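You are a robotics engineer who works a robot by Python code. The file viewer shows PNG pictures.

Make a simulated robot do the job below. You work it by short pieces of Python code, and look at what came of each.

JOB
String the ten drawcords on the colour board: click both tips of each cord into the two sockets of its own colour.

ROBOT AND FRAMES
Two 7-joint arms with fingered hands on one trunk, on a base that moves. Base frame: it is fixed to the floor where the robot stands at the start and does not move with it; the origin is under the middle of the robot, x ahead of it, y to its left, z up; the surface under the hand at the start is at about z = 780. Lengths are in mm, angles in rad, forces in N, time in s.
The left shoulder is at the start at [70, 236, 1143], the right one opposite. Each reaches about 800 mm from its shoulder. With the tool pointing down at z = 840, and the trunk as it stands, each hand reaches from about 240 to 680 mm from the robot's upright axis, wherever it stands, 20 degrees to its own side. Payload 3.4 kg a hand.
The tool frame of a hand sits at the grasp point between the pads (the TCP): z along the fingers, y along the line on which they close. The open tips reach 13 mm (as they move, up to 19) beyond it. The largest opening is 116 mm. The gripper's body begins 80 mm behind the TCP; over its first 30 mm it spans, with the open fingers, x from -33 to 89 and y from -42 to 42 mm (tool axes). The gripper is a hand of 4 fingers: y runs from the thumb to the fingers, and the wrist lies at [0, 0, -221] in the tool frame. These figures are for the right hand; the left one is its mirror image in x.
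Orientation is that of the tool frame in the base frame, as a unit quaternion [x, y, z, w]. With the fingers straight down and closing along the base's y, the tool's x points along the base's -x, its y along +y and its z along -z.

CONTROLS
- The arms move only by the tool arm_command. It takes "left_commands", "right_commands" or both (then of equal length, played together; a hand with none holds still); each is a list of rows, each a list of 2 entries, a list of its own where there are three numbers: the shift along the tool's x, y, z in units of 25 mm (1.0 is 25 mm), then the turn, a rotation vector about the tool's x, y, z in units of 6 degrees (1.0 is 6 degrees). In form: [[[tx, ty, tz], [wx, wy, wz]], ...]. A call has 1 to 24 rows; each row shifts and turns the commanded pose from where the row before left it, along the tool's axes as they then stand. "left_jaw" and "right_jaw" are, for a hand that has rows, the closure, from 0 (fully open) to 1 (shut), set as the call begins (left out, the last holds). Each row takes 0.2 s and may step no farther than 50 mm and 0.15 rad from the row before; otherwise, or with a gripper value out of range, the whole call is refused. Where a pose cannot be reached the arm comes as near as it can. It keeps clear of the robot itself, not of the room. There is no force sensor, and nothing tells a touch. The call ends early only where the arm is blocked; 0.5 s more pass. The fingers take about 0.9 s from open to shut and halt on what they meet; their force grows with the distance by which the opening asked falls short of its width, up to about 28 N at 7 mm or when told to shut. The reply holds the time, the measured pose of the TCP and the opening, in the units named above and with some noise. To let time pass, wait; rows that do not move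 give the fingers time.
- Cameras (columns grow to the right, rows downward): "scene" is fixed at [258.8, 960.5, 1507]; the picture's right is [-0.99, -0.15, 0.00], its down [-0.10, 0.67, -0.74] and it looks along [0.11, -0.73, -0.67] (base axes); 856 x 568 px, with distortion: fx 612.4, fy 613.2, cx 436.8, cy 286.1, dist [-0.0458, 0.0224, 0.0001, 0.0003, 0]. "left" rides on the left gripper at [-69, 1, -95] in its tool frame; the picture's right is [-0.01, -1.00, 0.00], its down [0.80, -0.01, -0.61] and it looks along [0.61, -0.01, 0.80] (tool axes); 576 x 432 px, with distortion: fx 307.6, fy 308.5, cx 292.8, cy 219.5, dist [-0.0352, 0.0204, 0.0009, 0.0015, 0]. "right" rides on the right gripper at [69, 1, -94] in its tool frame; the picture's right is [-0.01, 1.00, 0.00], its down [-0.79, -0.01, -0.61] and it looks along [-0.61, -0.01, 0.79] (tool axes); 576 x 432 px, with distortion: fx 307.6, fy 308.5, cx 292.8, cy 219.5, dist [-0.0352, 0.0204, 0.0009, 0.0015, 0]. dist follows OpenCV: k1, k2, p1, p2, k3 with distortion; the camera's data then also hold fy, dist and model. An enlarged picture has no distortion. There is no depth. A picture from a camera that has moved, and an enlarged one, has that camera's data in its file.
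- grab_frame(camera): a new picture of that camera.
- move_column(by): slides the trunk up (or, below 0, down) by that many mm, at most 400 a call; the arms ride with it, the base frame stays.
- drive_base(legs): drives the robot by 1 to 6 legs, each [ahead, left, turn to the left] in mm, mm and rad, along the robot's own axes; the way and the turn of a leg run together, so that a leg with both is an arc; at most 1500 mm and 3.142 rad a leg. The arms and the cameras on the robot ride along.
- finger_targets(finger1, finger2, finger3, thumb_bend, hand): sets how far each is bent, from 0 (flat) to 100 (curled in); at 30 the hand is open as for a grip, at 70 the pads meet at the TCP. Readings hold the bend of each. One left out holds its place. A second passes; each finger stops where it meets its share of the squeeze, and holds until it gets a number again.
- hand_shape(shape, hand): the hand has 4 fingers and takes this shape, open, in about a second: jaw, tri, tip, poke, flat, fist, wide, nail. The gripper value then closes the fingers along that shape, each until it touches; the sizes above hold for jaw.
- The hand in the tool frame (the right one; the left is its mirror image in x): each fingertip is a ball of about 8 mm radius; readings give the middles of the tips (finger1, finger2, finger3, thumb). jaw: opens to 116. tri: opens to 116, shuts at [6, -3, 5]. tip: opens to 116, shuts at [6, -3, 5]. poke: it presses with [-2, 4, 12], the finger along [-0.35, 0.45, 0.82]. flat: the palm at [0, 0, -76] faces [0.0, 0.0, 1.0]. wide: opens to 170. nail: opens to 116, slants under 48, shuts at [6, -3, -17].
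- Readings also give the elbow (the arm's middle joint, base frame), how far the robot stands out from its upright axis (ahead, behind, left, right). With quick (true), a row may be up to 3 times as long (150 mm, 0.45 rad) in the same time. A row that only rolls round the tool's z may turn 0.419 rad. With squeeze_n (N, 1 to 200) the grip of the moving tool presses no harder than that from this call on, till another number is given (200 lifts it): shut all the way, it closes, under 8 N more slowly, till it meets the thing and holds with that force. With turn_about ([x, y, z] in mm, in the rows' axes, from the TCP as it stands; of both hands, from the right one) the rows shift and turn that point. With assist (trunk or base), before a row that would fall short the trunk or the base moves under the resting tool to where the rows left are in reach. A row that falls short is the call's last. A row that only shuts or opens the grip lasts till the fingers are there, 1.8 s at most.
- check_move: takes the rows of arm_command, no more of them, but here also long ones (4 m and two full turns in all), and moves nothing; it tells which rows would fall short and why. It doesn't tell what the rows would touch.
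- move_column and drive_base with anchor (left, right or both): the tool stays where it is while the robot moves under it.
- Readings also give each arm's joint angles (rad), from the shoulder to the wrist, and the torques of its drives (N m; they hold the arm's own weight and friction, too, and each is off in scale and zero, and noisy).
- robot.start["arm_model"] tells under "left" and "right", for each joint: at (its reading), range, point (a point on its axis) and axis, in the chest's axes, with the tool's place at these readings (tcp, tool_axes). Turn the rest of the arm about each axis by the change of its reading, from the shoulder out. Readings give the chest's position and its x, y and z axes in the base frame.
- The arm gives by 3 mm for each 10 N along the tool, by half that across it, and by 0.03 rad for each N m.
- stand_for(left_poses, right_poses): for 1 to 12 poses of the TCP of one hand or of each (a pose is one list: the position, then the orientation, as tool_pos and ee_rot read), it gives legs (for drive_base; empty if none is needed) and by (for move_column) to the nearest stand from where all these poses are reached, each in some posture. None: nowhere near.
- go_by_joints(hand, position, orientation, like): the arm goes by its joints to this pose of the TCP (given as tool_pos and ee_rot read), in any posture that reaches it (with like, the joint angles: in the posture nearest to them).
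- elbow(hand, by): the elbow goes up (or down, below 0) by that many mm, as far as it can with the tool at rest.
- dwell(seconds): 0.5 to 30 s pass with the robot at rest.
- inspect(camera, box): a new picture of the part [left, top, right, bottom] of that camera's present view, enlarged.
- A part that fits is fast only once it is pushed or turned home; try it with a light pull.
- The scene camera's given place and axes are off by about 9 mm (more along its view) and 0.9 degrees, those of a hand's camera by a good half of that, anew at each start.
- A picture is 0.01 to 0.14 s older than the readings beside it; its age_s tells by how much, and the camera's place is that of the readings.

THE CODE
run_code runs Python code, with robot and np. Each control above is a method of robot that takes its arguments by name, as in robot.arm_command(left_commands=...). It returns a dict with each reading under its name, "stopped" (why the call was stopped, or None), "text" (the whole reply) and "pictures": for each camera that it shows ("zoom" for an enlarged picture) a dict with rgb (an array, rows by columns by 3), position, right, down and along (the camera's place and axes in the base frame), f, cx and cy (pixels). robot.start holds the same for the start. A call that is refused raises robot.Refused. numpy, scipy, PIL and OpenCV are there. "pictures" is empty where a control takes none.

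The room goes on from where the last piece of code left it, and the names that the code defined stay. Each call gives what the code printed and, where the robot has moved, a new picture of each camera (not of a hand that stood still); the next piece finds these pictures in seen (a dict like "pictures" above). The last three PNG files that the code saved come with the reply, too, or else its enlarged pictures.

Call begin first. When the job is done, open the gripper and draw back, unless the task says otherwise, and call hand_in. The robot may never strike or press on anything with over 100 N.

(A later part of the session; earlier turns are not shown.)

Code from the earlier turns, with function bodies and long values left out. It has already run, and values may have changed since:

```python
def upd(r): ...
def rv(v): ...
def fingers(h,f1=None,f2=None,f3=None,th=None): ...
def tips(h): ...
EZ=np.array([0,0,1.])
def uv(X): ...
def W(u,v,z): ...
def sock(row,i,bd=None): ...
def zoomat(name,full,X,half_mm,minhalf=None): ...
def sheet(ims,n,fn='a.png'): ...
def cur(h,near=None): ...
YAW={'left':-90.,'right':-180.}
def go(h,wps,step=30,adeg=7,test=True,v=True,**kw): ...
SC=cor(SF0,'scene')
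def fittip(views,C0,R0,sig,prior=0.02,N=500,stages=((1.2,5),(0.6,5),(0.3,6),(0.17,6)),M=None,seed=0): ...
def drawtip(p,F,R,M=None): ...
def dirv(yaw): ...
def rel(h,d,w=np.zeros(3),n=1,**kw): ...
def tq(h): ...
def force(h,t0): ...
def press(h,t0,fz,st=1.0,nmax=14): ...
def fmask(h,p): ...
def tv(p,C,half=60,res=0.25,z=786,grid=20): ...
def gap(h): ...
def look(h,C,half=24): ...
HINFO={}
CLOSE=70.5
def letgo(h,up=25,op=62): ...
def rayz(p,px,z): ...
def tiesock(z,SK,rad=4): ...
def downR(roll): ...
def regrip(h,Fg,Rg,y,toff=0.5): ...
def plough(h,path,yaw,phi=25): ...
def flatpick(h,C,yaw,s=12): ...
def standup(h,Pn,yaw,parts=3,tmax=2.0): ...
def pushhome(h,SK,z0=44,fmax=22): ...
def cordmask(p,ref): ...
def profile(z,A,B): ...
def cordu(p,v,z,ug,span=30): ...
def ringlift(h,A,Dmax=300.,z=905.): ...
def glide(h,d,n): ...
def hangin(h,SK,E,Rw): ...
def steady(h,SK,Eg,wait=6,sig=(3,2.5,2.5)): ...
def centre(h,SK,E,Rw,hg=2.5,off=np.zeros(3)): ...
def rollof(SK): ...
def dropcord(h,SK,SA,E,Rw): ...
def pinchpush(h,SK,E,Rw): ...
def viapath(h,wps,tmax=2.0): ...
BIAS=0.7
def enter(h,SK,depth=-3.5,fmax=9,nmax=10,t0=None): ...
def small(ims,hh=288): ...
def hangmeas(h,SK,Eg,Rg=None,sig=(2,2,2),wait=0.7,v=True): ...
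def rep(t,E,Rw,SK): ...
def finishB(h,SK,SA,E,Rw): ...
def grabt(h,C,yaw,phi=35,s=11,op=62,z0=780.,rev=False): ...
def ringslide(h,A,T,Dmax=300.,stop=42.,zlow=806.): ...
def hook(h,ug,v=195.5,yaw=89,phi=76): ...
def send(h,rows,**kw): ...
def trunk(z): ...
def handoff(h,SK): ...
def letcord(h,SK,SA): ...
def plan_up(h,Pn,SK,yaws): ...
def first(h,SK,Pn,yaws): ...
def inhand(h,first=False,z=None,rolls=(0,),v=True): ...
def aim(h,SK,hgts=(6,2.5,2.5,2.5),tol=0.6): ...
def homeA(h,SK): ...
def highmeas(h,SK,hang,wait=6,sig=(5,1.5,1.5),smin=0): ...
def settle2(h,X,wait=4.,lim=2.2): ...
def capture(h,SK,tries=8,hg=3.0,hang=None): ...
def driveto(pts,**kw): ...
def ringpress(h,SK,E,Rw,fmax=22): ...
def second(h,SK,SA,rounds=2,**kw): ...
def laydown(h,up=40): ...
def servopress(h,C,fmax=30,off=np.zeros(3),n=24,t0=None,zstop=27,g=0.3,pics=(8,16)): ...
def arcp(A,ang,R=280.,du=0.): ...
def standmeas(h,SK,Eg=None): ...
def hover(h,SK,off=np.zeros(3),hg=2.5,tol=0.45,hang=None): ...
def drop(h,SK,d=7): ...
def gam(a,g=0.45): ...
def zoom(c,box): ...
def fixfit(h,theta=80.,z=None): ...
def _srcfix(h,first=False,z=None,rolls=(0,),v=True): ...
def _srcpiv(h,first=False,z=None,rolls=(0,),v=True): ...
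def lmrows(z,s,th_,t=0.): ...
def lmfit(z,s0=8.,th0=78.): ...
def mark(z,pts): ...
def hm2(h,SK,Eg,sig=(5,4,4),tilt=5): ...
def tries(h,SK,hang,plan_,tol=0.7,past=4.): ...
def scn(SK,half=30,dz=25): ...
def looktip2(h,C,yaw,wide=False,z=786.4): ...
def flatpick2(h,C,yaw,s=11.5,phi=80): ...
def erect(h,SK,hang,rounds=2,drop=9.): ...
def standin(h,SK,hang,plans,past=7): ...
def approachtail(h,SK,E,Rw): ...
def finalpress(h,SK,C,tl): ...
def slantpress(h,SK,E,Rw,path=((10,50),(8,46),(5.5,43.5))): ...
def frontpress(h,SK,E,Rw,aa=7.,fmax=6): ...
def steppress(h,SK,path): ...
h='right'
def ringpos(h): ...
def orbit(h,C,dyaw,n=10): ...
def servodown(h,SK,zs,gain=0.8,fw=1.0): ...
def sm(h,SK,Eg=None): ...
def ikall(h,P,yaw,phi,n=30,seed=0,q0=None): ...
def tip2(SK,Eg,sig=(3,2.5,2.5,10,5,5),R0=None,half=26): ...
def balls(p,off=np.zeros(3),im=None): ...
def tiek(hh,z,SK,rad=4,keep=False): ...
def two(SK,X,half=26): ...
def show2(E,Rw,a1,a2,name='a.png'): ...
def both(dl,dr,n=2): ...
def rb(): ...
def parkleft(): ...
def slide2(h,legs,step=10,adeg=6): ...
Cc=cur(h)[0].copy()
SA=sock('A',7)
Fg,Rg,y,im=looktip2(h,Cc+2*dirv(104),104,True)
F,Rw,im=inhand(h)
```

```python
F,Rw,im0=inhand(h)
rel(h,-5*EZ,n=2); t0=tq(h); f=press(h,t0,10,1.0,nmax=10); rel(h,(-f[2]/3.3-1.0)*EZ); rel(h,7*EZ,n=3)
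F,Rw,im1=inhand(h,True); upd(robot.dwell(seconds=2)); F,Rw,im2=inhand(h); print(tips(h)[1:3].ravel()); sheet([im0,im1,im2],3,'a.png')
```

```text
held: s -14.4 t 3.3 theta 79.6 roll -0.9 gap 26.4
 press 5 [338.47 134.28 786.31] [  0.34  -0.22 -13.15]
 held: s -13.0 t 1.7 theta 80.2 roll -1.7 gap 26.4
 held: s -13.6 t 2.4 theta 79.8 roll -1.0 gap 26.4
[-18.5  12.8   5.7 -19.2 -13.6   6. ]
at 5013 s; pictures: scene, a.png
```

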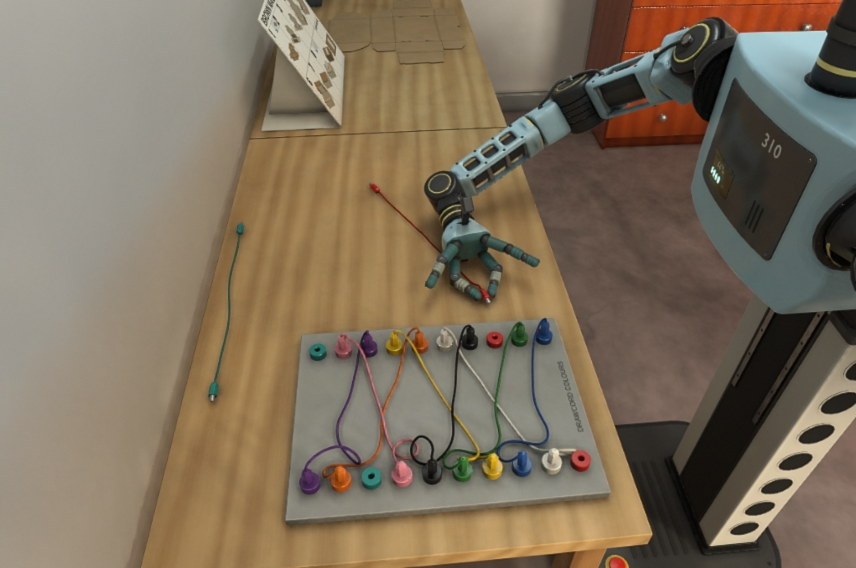

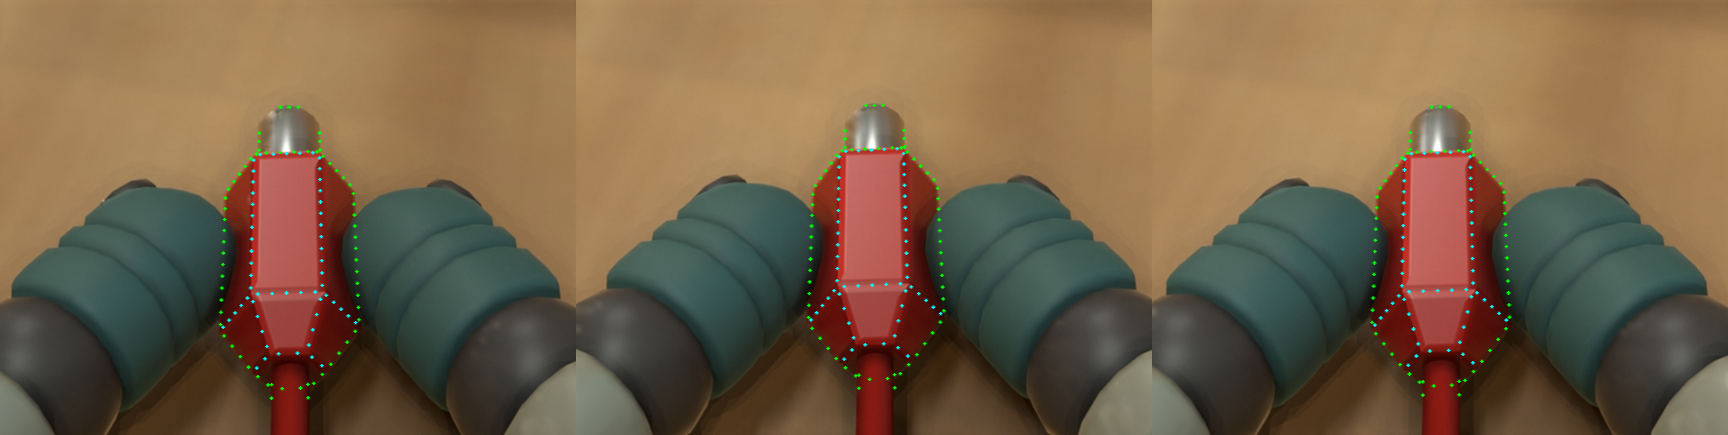

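```python
F,Rw,im1=inhand(h,True)
first(h,SA,W(338,122,814),(45,135,165))
```

```text
held: s -13.5 t 2.3 theta 80.0 roll -1.1 gap 26.4
 way [(45, 20)] 45
 at [339.02 122.89 814.14] q [ 1.01  1.04 -1.38  2.19  1.05 -1.16  1.95] gap 25.3
 held: s -11.9 t 2.1 theta 81.0 roll -7.4 gap 25.3
 at [337.68 122.01 814.84] q [ 1.16  0.63 -1.44  1.8   1.25 -1.69  1.94] gap 25.3
 held: s -12.0 t 2.6 theta 80.5 roll -7.7 gap 25.3
 at [339.36 250.48 840.74] q [ 1.24  0.22 -1.45  1.54  1.3  -1.75  2.08] gap 23.4
 pin-hole [-0.98  0.55 10.98] axis [0.   0.01] t 2.8 s -12.1 gap 23.4
 pin-hole [-0.21  0.01  6.69] axis [-0.   -0.01] t 2.6 s -12.0 gap 23.4
 pin-hole [-0.8  -0.71  2.42] axis [-0.01 -0.  ] t 2.9 s -12.2 gap 23.4
 pin-hole [ 0.21 -0.04  1.71] axis [-0. -0.] t 3.0 s -12.2 gap 23.4
 pin-hole [ 0.22 -0.04  1.74] axis [-0. -0. -1.] fz 0.0 t 3.0 s -12.2 roll -8 gap 23.4
 pin-hole [0.11 0.13 1.59] axis [-0.01 -0.   -1.  ] fz -0.4 t 2.8 s -12.1 roll -7 gap 23.4
 pin-hole [-1.03 -0.97  0.2 ] axis [-0.02  0.07 -1.  ] fz 1.3 t 5.3 s -12.4 roll -19 gap 18.7
Traceback (most recent call last):
  File "code337", line 2, in <module>
    first(h,SA,W(338,122,814),(45,135,165))
    ~~~~~^^^^^^^^^^^^^^^^^^^^^^^^^^^^^^^^^^
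  File "code169", line 18, in first
    if not (e[2]<-2.5 and ax[2]<-0.99 and np.linalg.norm(e[:2])<1.8): raise Halt('not in')
                                                                      ^^^^^^^^^^^^^^^^^^^^
Halt: not in
at 5033 s; pictures: scene, right, a.png
```

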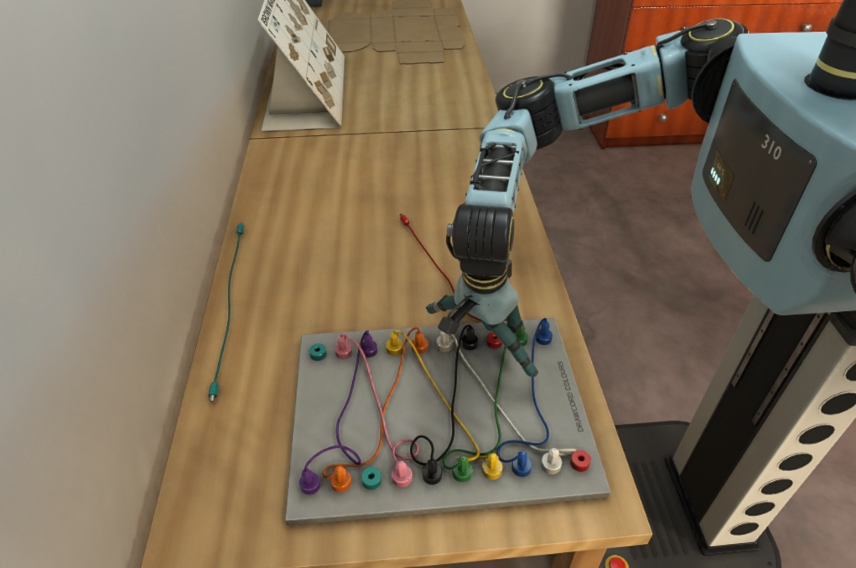

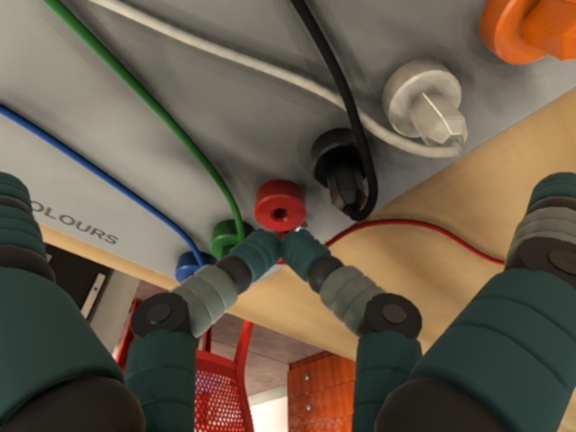

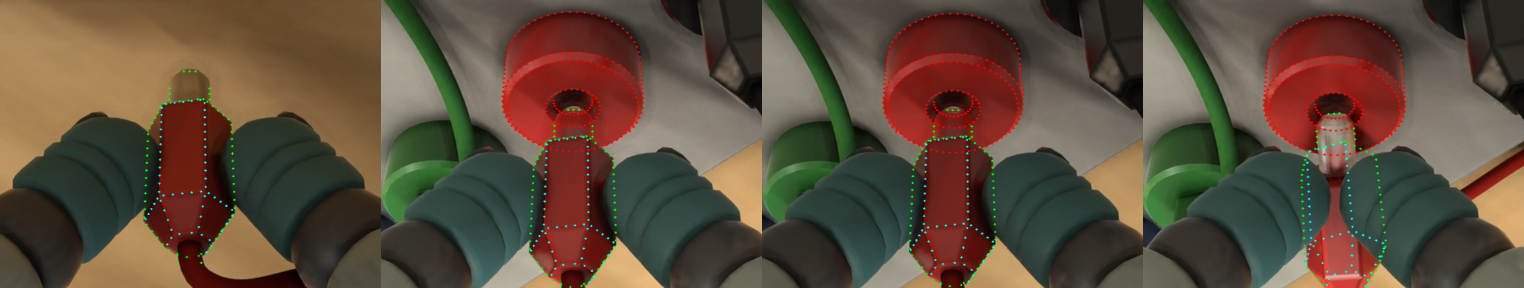

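```python
fingers(h,f2=62,f3=62); rel(h,45*EZ,n=4)
go(h,[(W(335,195,880),80,5)])
z=look(h,W(335,225,800),55); z2=zoomat('scene',SC,W(335,215,800),60)
sheet([z['rgb'],z2['rgb']],2,'a.png')
```

```text
right pinch [334.74 195.29 880.98] err [-0.26  0.29  0.98] yaw 80.4 phi 4.9 q [ 1.26  0.6  -1.38  1.97  1.35 -1.59  1.5 ] elb [ 232.  -93. 1082.]
at 5037 s; pictures: scene, right, a.png
```

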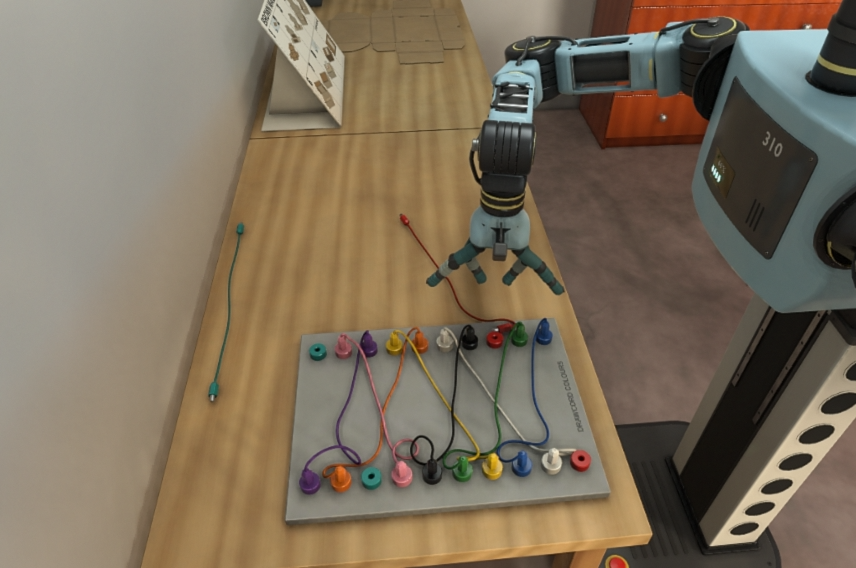

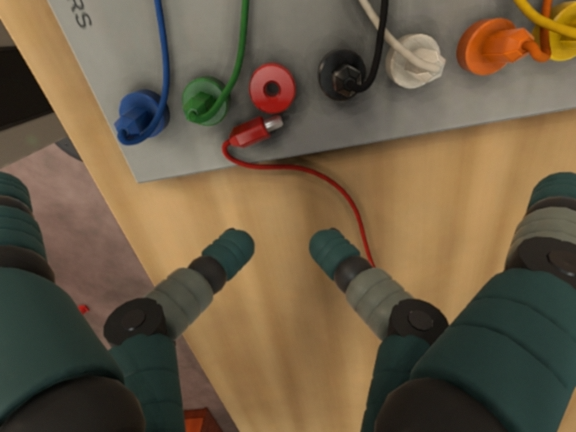

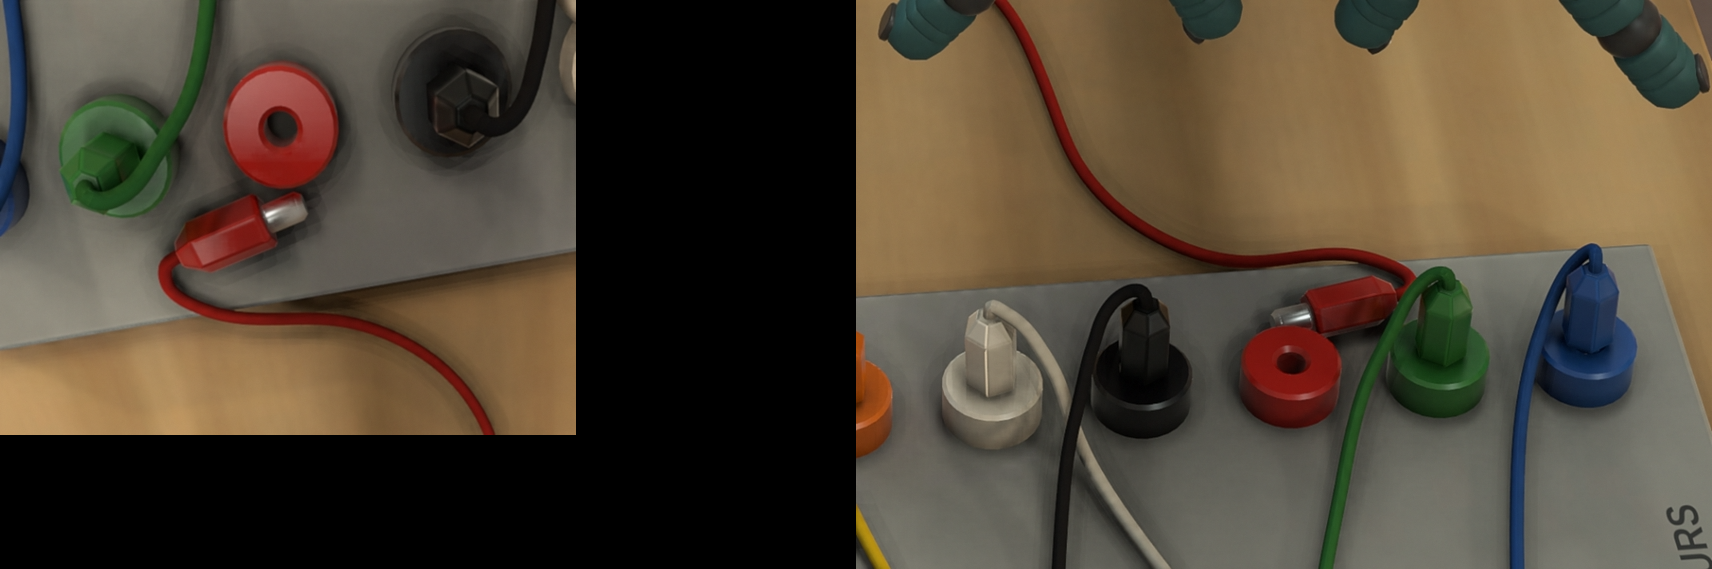

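```python
T=rayz(SC,(404,218),786); print(uv(T))
driveto([(10,130)])
go(h,[(T+W(0,-10,65)-W(0,0,0),120,20)])
z=look(h,T,45); sheet([tv(z,T,45,0.2)],1,'a.png')
```

```text
[462.84 -95.76 786.  ]
 base 12 125 -0 pinch [411.64  45.04 898.38] q [ 1.29  0.6  -1.35  1.98  1.38 -1.62  1.5 ]
right pinch [ 461.98 -105.46  852.29] err [-0.86  0.3   1.29] yaw 119.8 phi 20.3 q [ 1.12  1.   -1.24  1.71  1.68 -1.5   0.13] elb [ 238. -327. 1086.]
at 5042 s; pictures: scene, right, left, a.png
```

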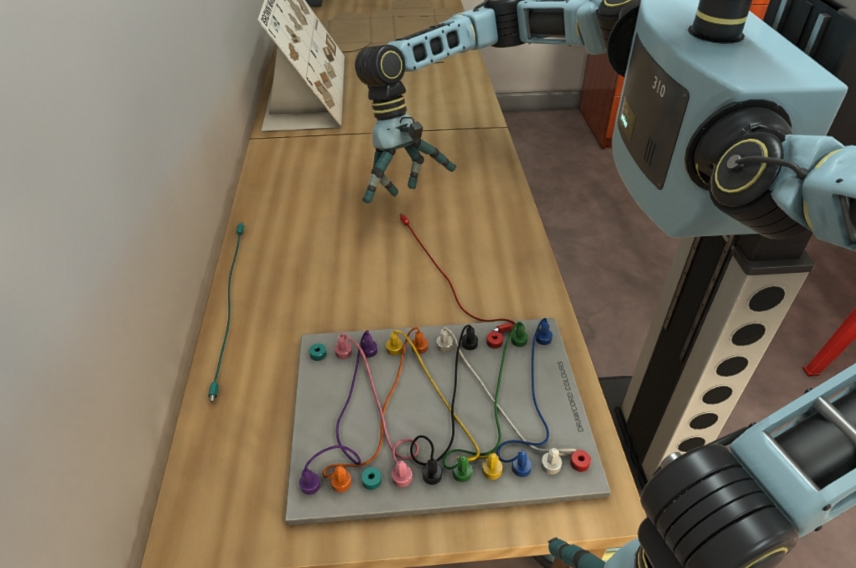

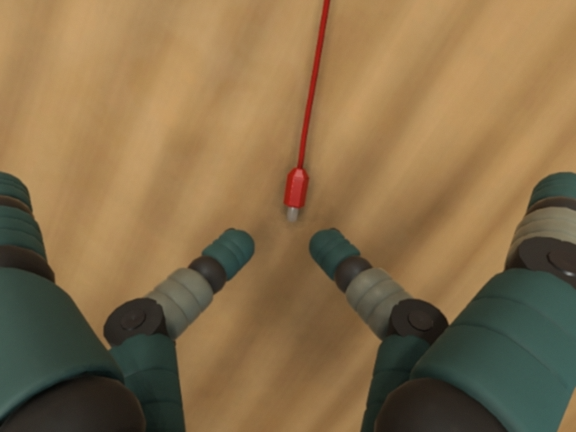

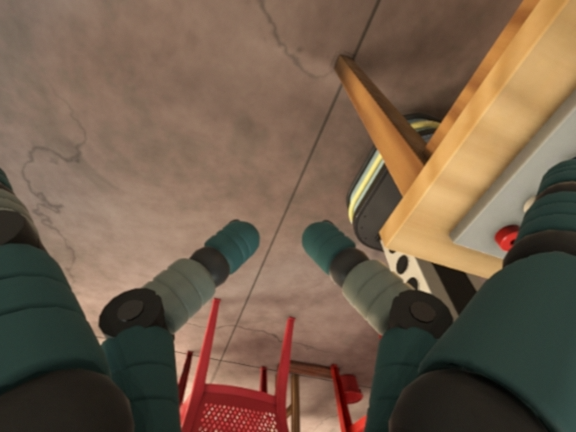

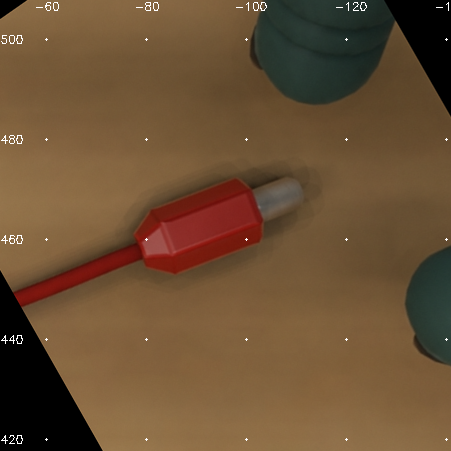

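```python
y,im=grabt(h,W(463,-92,786),-69,phi=22,s=10,rev=True); print(y,gap(h))
slide2(h,[(400,-125,105),(345,-160,95),(338,-205,90)],step=8)
sheet([zoomat('scene',SC,W(335,170,790),70)['rgb']],1,'a.png')
```

```text
tip front [ 466.52 -101.33  785.09] yaw -69.1 pitch -2.0 roll 4.2 score 4.21
 tip front [467.13 -99.9  785.75] yaw -69.3 pitch -1.9 roll -0.4 score 4.92
 press 6 [462.8  -91.83 789.46] [ 1.48  1.11 -6.51]
 closed 1 [-18.6  12.2   6.1 -18.9 -12.4   5.7]
110.68419802689188 24.6
 slid [ 401.46 -124.5   793.15] gap 25.2
 slid [ 345.96 -157.52  794.19] gap 21.2
 slid [ 334.99 -203.72  792.67] gap 25.4
at 5058 s; pictures: scene, right, a.png
```

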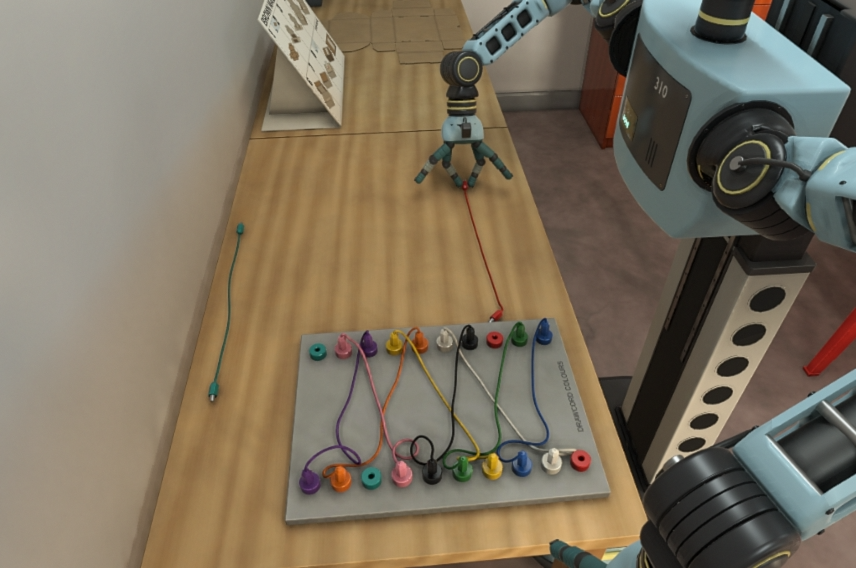

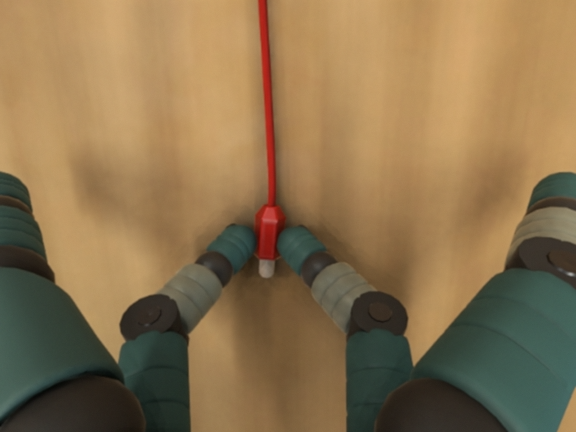

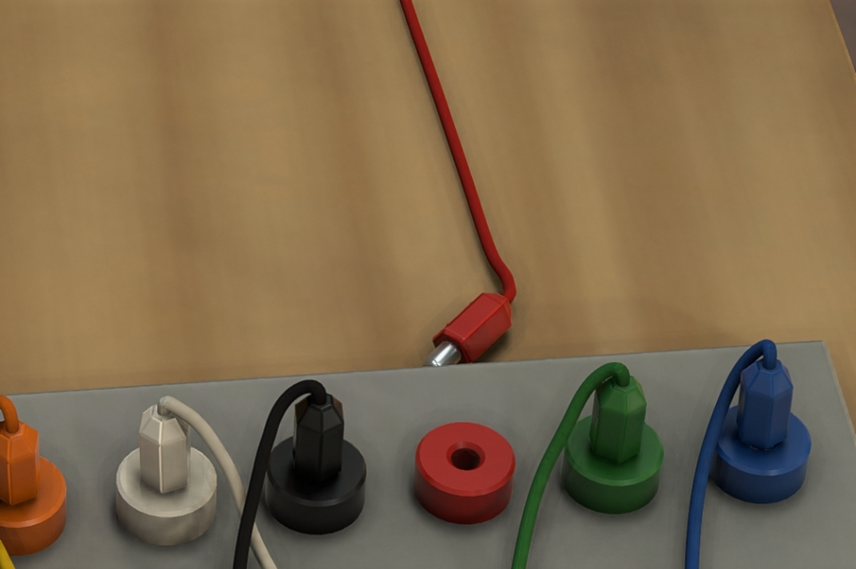

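```python
slide2(h,[(342,-260,90)],step=8); letgo(h,up=40)
go(h,[(W(345,-100,900),90,30)])
driveto([(-65,275)]); trunk(1150)
go(h,[(W(328,100,835),88,70)])
z=look(h,W(325,128,786),45); sheet([tv(z,W(325,128,786),45,0.2),z['rgb']],2,'a.png')
```

```text
slid [ 340.81 -261.31  794.09] gap 23.7
right pinch [ 344.37 -101.    901.36] err [-0.63 -1.    1.36] yaw 89.8 phi 29.8 q [ 0.9   1.58 -1.06  2.33  1.87 -1.1   0.64] elb [ 104. -386. 1145.]
 base -69 277 -0 pinch [266.89  48.88 900.26] q [ 0.9   1.58 -1.06  2.33  1.87 -1.1   0.64]
 chest z 1149
right pinch [328.58  99.53 835.79] err [ 0.58 -0.47  0.79] yaw 87.8 phi 70.3 q [ 0.6   1.27 -1.14  1.75  2.65 -0.95 -0.31] elb [  70. -212. 1070.]
at 5068 s; pictures: scene, right, left, a.png
```

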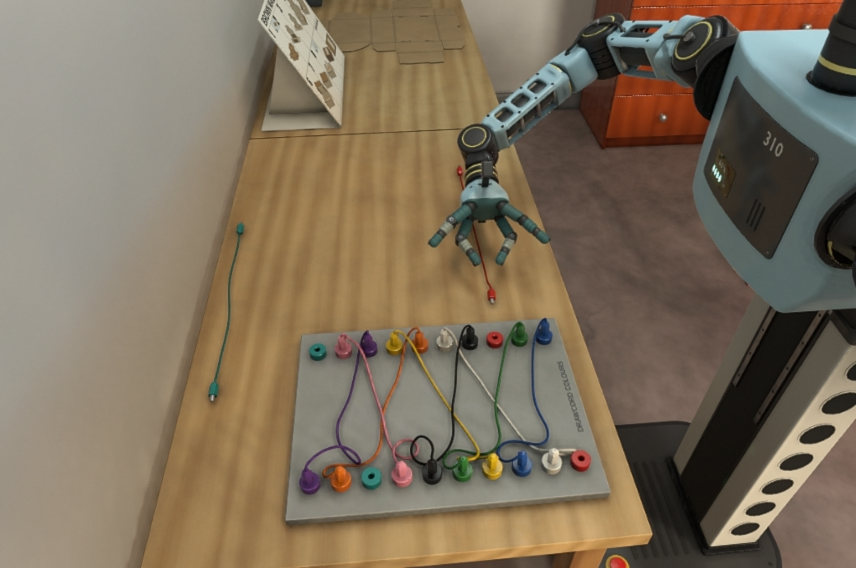

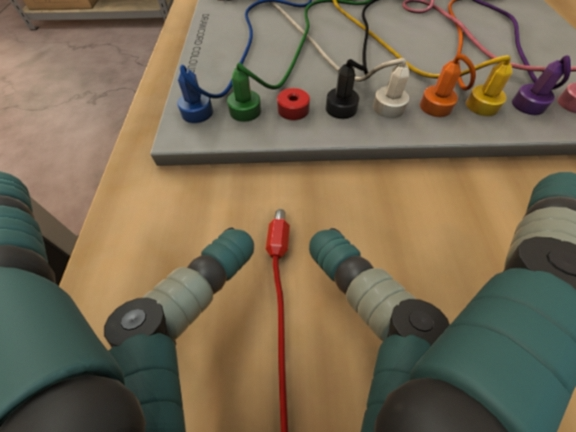

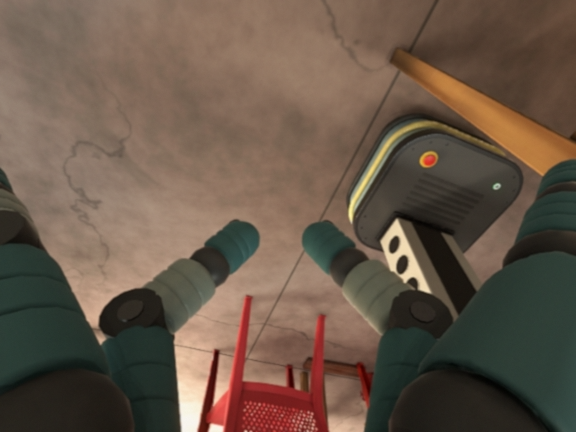

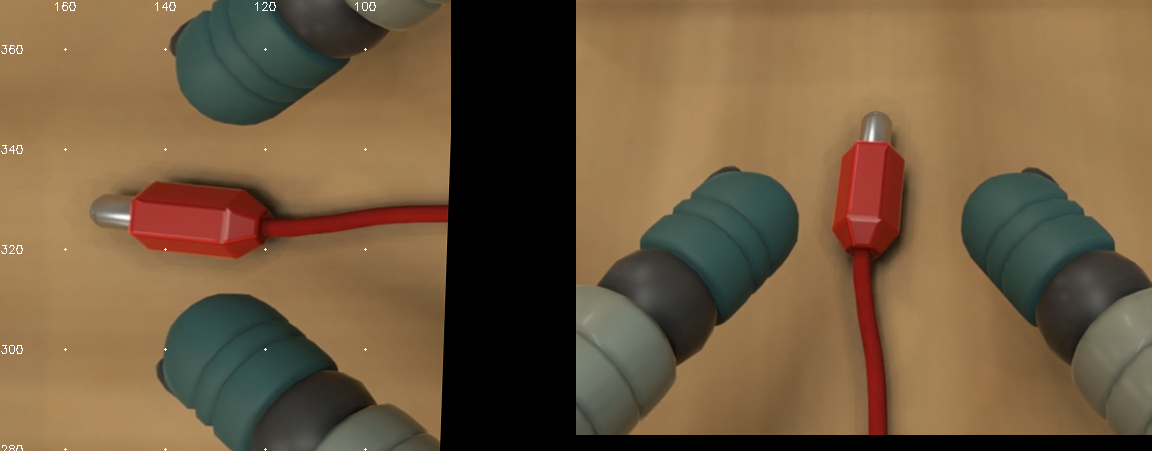

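```python
im=flatpick(h,W(326,133,786),84,s=11); print(tips(h)[1:3].ravel()); sheet([im],1,'a.png')
```

```text
 tip front [327.21 143.63 786.07] yaw 84.3 pitch -0.9 roll -1.2 score 4.99
 tip front [326.42 144.37 785.64] yaw 84.6 pitch -2.2 roll 0.1 score 4.86
 press 5 [326.65 133.5  786.32] [-1.17 -0.88 -6.76]
 fine [ 0.34 -0.15] closed [-17.7  12.4   7.9 -18.5 -13.6   5.8] [-1.49  0.17 -3.69]
 press 3 [326.25 132.49 786.32] [ -1.73   1.66 -14.03]
 held: s -10.6 t 0.7 theta 80.3 roll 0.0 gap 25.5
[-17.7  12.4   7.9 -19.6 -13.1   6.5]
at 5079 s; pictures: scene, right, a.png
```

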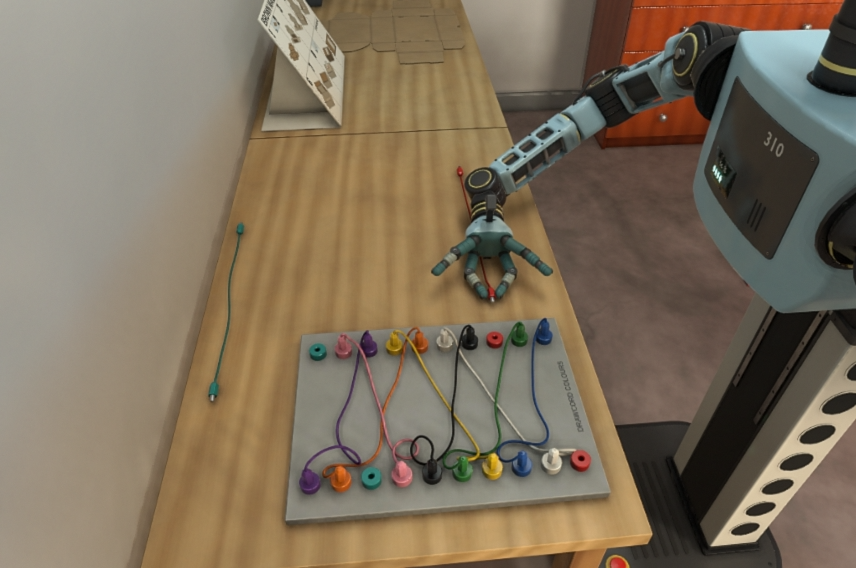

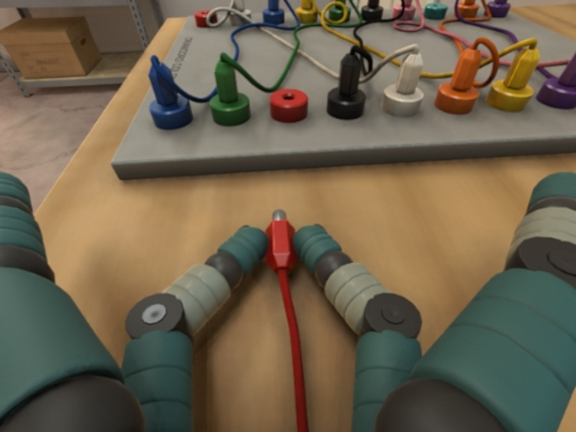

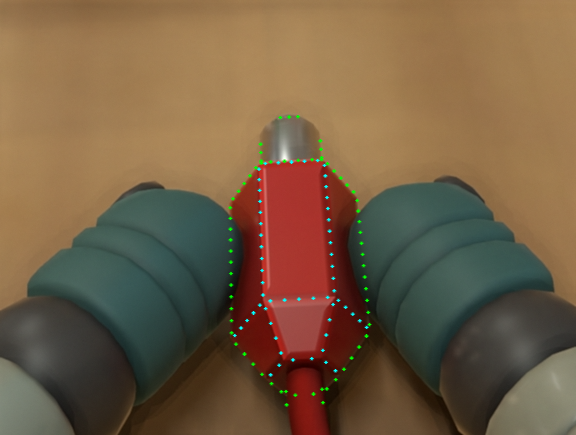

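```python
first(h,SA,W(332,122,814),(45,135,165))
```

```text
way [(45, 20)] 45
 at [332.36 122.04 814.56] q [ 0.76  1.   -1.11  2.21  0.98 -1.28  1.89] gap 25.5
 held: s -10.7 t 1.3 theta 80.4 roll -1.6 gap 25.5
 at [331.28 122.86 813.29] q [ 0.97  0.59 -1.24  1.83  1.08 -1.84  1.91] gap 25.0
 held: s -9.1 t -0.2 theta 83.9 roll -6.4 gap 25.0
 at [336.97 247.43 840.18] q [ 1.19  0.25 -1.41  1.62  1.2  -1.76  2.11] gap 25.0
 pin-hole [-0.54 -0.02 12.48] axis [0.01 0.01] t -0.0 s -9.1 gap 25.0
 pin-hole [0.26 0.43 6.6 ] axis [-0.   -0.01] t -0.1 s -9.0 gap 25.0
  fit jumped 3.3, kept the old one
 pin-hole [-0.07 -0.41  2.45] axis [-0.  0.] t 0.7 s -8.4 gap 25.0
 pin-hole [-3.02 -1.59  3.2 ] axis [-0.11 -0.06 -0.99] fz 0.0 t 0.6 s -8.4 roll -3 gap 25.0
 pin-hole [-2.99 -1.52  2.91] axis [-0.11 -0.06 -0.99] fz -0.5 t 0.5 s -8.3 roll -3 gap 25.0
 pin-hole [-3.84 -1.38  1.8 ] axis [-0.13 -0.05 -0.99] fz -1.8 t 0.7 s -7.8 roll -3 gap 25.0
 pin-hole [-4.24 -1.57  1.09] axis [-0.12 -0.05 -0.99] fz -2.7 t 1.0 s -7.9 roll -3 gap 25.0
 pin-hole [-5.66 -2.79 -0.78] axis [-0.15 -0.05 -0.99] fz -1.9 t 2.4 s -8.8 roll -4 gap 25.0
 pin-hole [-6.39 -4.42 -0.8 ] axis [-0.15 -0.1  -0.98] fz -1.5 t 2.4 s -8.8 roll -5 gap 25.0
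 pin-hole [-8.67 -7.28 -3.16] axis [-0.06 -0.07 -1.  ] fz -1.0 t 4.5 s -10.8 roll -9 gap 25.0
 pin-hole [-10.72  -9.25  -4.24] axis [-0.05 -0.07 -1.  ] fz -2.7 t 5.8 s -11.2 roll -9 gap 25.0
Traceback (most recent call last):
  File "code343", line 1, in <module>
    first(h,SA,W(332,122,814),(45,135,165))
    ~~~~~^^^^^^^^^^^^^^^^^^^^^^^^^^^^^^^^^^
  File "code169", line 18, in first
    if not (e[2]<-2.5 and ax[2]<-0.99 and np.linalg.norm(e[:2])<1.8): raise Halt('not in')
                                                                      ^^^^^^^^^^^^^^^^^^^^
Halt: not in
at 5101 s; pictures: scene, right, a.png
```

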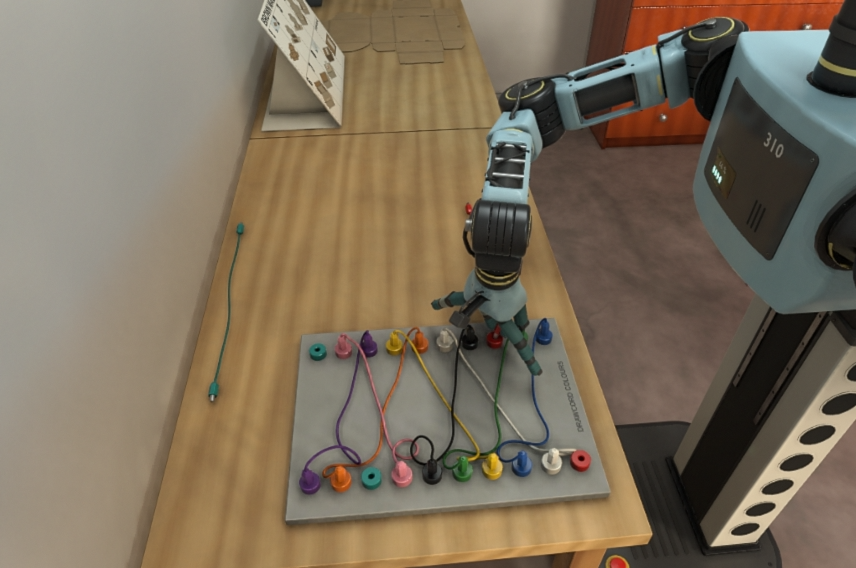

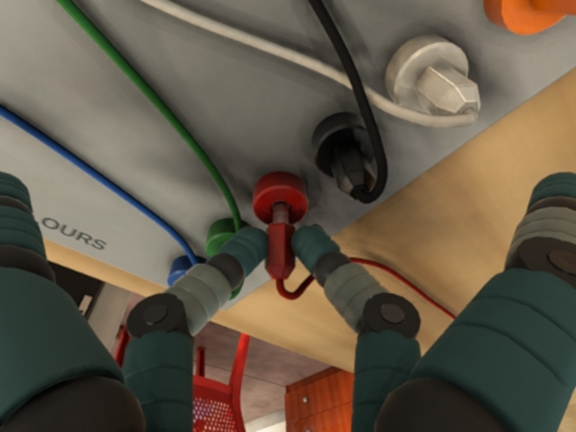

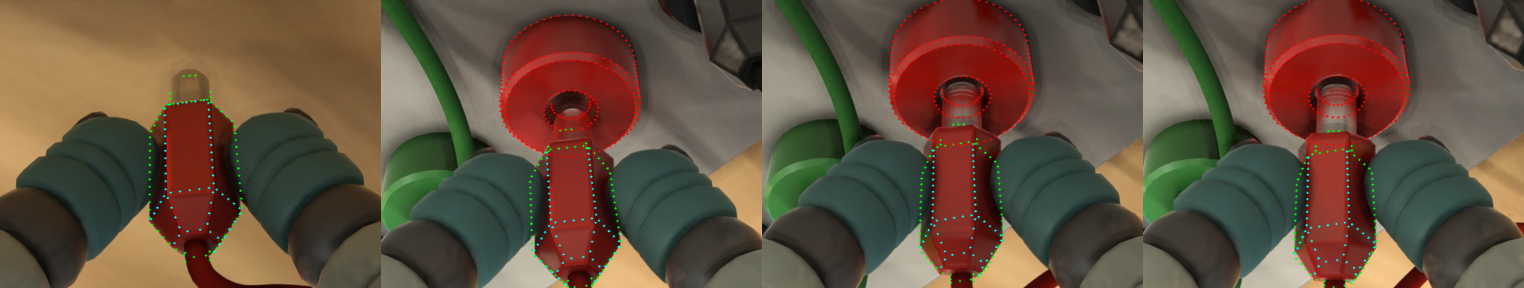

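```python
def widefit(h,SK,Eg=None,axes=None):
    a1,o1,s1=tiesock(look(h,SK+14*EZ,24),SK); a2,o2,s2=tiesock(zoomat('scene',SC,SK+14*EZ,26),SK,1.0); a1['mask']=fmask(h,a1); best=None
    Eg=SK if Eg is None else Eg; a=dirv(YAW[h])
    for k,(tl,ro) in enumerate([(t_,r_) for t_ in (0,15,30) for r_ in (0,30)]):
        R0=rv(np.radians(tl)*np.cross(a,EZ))@downR(YAW[h]+ro)
        o=fittip([a1,a2],Eg-20*R0[:,0],R0,[1.5,2,2,10,6,6],prior=0.01,N=200,stages=((1.2,4),(0.8,3),(0.4,4),(0.2,5)),seed=k)
        if best is None or o[2]>best[2]: best=o
    F,Rw,sc,mu=best; E=F+10*Rw[:,0]
    print('  pin',uv(E-SK).round(1),'axis',uv(Rw[:,0]),'sc %.2f'%sc,'tie',o1)
    sheet([drawtip(a1,F,Rw),drawtip(a2,F,Rw)],2,'a.png'); return E,Rw,o1
E,Rw,o1=widefit(h,SA); print(uv(ringpos(h)-SA),cur(h)[1:],gap(h))
```

```text
pin [ 0.2  0.2 -2.3] axis [ 0.36  0.28 -0.89] sc 4.83 tie [-0.21 -0.81]
[-6.56 -4.23 16.01] (np.float64(44.93587684885292), np.float64(-6.006603979406664)) 25.0
at 5101 s; pictures: a.png
```

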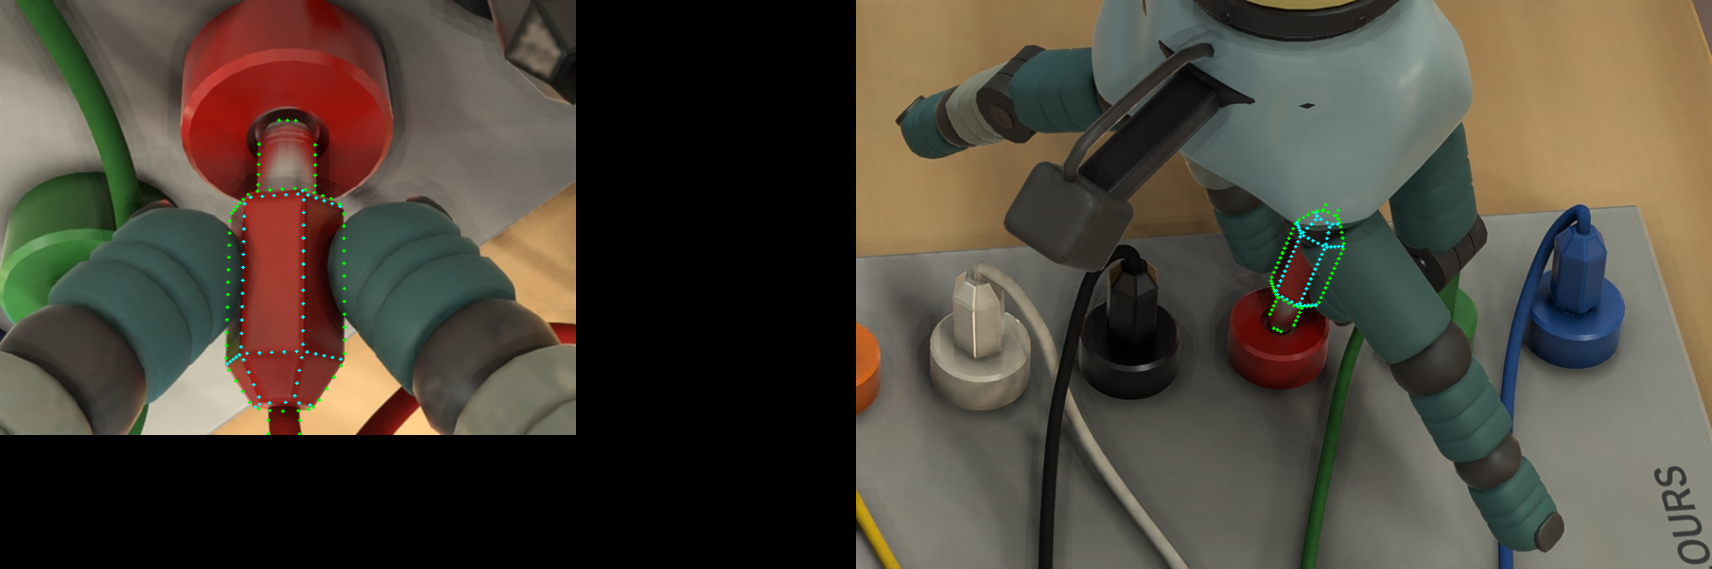

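```python
def trackfit(h,SK,E,Rw,sig=(1.5,1.2,1.2,5,5,5)):
    a1,o1,s1=tiesock(look(h,SK+12*EZ,22),SK); a1['mask']=fmask(h,a1); best=None
    for k in range(2):
        o=fittip([a1],E-20*Rw[:,0],Rw,list(sig),prior=0.01,N=250,stages=((1.0,3),(0.7,3),(0.4,4),(0.2,5)),seed=k)
        if best is None or o[2]>best[2]: best=o
    F,Rw,sc,mu=best; E=F+10*Rw[:,0]
    print('  pin',uv(E-SK).round(1),'axis',uv(Rw[:,0]),'sc %.2f'%sc,'pinch',uv(ringpos(h)-SK).round(1),'gap %.1f'%gap(h))
    return E,Rw,drawtip(a1,F,Rw)
ims=[]; t0=tq(h)
for k in range(6):
    ax=Rw[:,0]; lean=np.array([ax[0],ax[1],0]); n=np.linalg.norm(lean)
    if n<0.05: break
    st=min(n*20*0.9,3.0); d=lean/n*st; d[2]=0.5*n*st-0.2
    glide(h,d,4); w=np.cross(lean/n,EZ)*st/20
    E,Rw,im=trackfit(h,SA,SA-2.3*EZ,rv(w)@Rw); ims.append(im); print('   f',force(h,t0))
    if gap(h)<20: break
sheet(small(ims[-4:]),4,'a.png')
```

```text
pin [-0.2 -0.2 -3.1] axis [ 0.34  0.28 -0.9 ] sc 6.60 pinch [-4.1 -2.7 16. ] gap 25.0
   f [2.41 2.33 0.9 ]
  pin [ 1.2  1.1 -2.5] axis [ 0.3   0.23 -0.93] sc 5.90 pinch [-1.3 -0.1 17.5] gap 23.9
   f [2.51 2.29 1.4 ]
  pin [ 1.3  0.5 -6.9] axis [ 0.38  0.22 -0.9 ] sc 2.88 pinch [ 1.6  1.3 18.1] gap 13.7
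   f [1.74 0.2  3.46]
at 5105 s; pictures: scene, right, a.png
```

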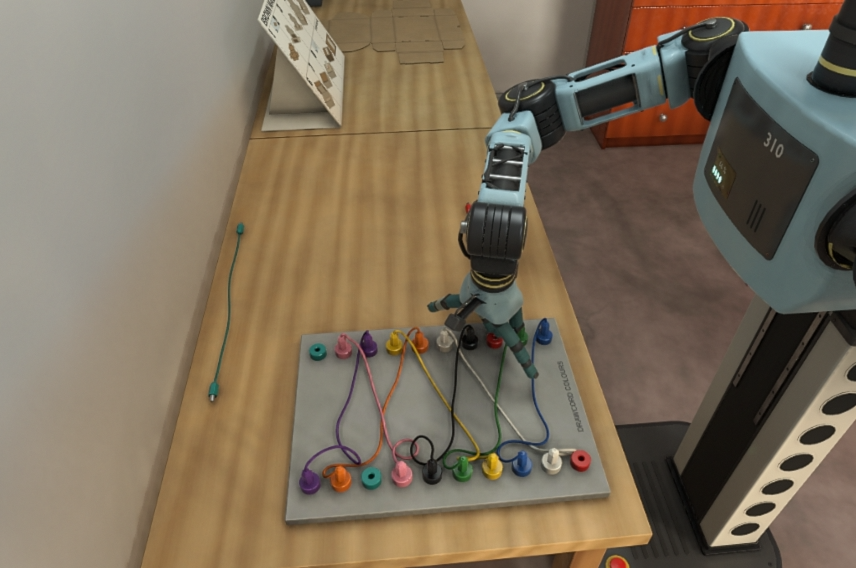

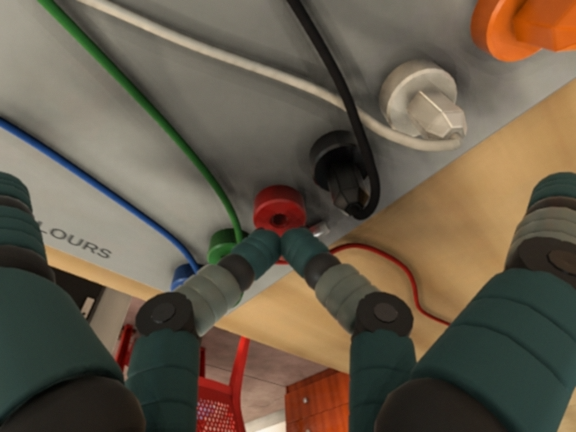

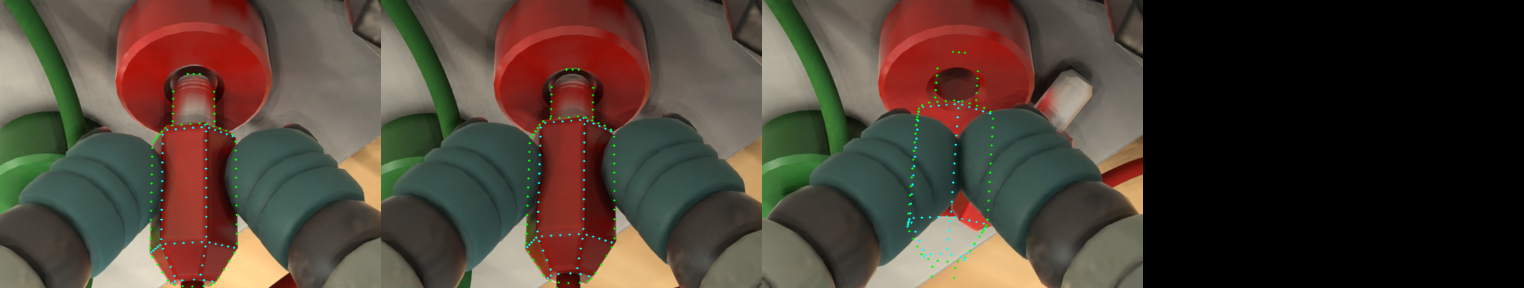

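```python
fingers(h,f2=62,f3=62); rel(h,50*EZ,n=4)
go(h,[(W(335,150,890),80,10),(W(335,-20,880),90,20)])
z2=zoomat('scene',SC,W(335,60,790),190); sheet([tv(z2,W(335,60,786),210,0.5,786,40)],1,'a.png')
print(BIAS)
```

```text
right pinch [334.67 -21.54 879.14] err [-0.33 -1.54 -0.86] yaw 89.8 phi 20.1 q [ 1.    1.4  -1.12  2.01  1.74 -1.32  0.55] elb [  65. -226. 1124.]
0.7
at 5110 s; pictures: scene, right, a.png
```

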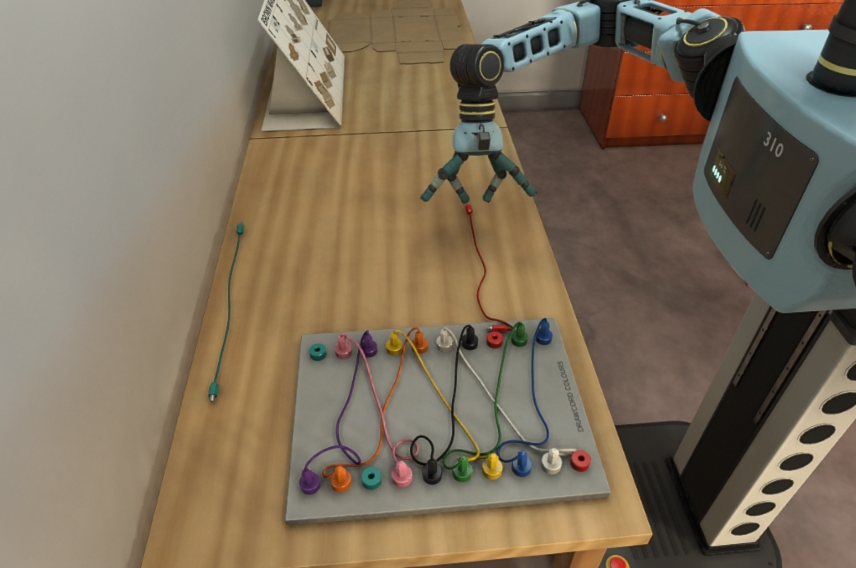

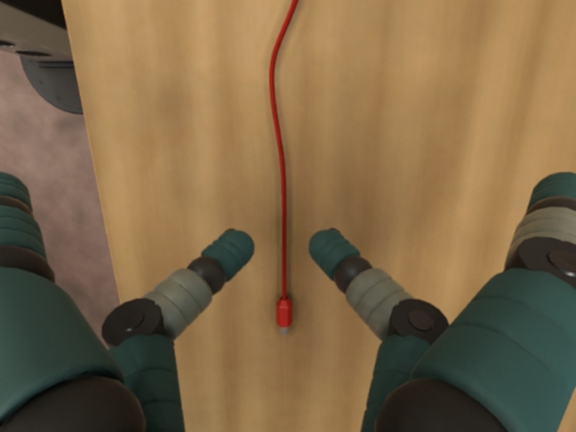

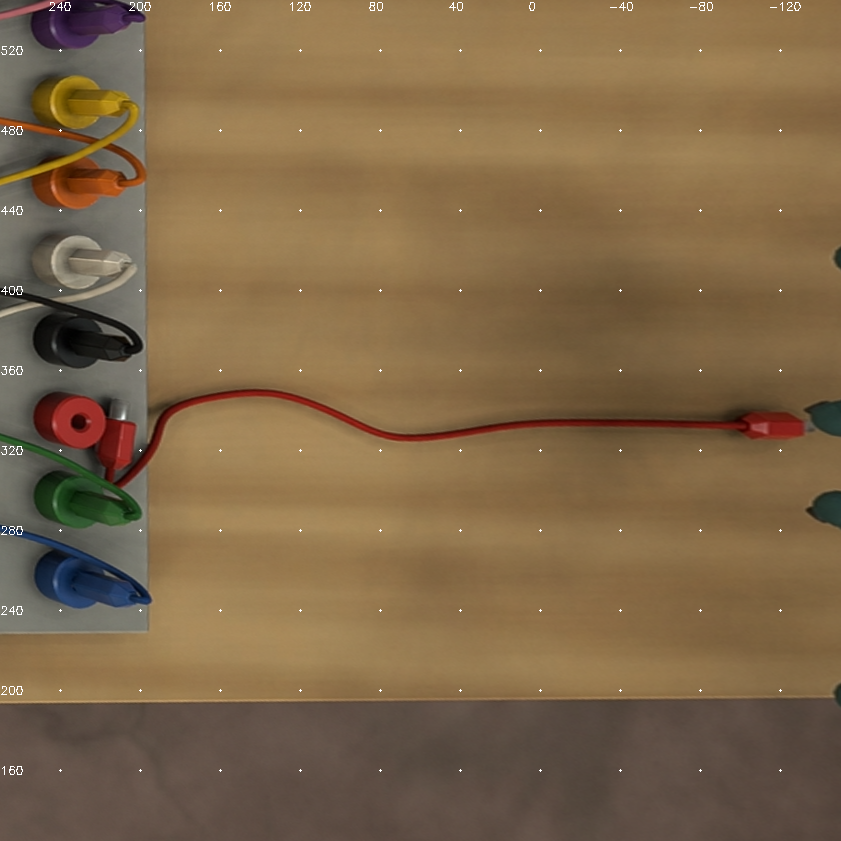

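```python
go(h,[(W(333,-125,845),90,18)])
y,im=grabt(h,W(333,-120,786),-90,phi=18,s=10,rev=True); print(y,gap(h))
slide2(h,[(336,-200,90),(341,-261,90)],step=8); letgo(h,up=40)
go(h,[(W(335,-100,880),90,30),(W(328,100,835),88,70)])
z=look(h,W(325,130,786),45); sheet([tv(z,W(325,130,786),45,0.2),z['rgb']],2,'a.png')
```

```text
right pinch [ 332.6  -123.96  845.56] err [-0.4   1.04  0.56] yaw 90.0 phi 18.0 q [ 0.91  1.51 -1.14  1.8   1.8  -1.28  0.21] elb [  42. -232. 1129.]
 tip front [ 332.03 -126.17  786.26] yaw -90.8 pitch 1.1 roll 1.1 score 4.57
 tip front [ 332.36 -125.52  786.32] yaw -90.7 pitch -0.1 roll -1.6 score 5.53
 press 9 [ 333.26 -116.6   788.65] [-2.07 -0.43 -6.74]
 closed 1 [-18.9   7.8   4.8 -18.3 -14.    6.2]
89.2632070922366 21.8
 slid [ 335.41 -196.43  791.11] gap 20.8
 slid [ 341.75 -262.55  792.  ] gap 20.8
right pinch [331.67 100.28 836.11] err [3.67 0.28 1.11] yaw 87.9 phi 70.0 q [ 0.74  1.28 -1.3   1.76  2.7  -0.93 -0.33] elb [  76. -215. 1075.]
at 5133 s; pictures: scene, right, a.png
```

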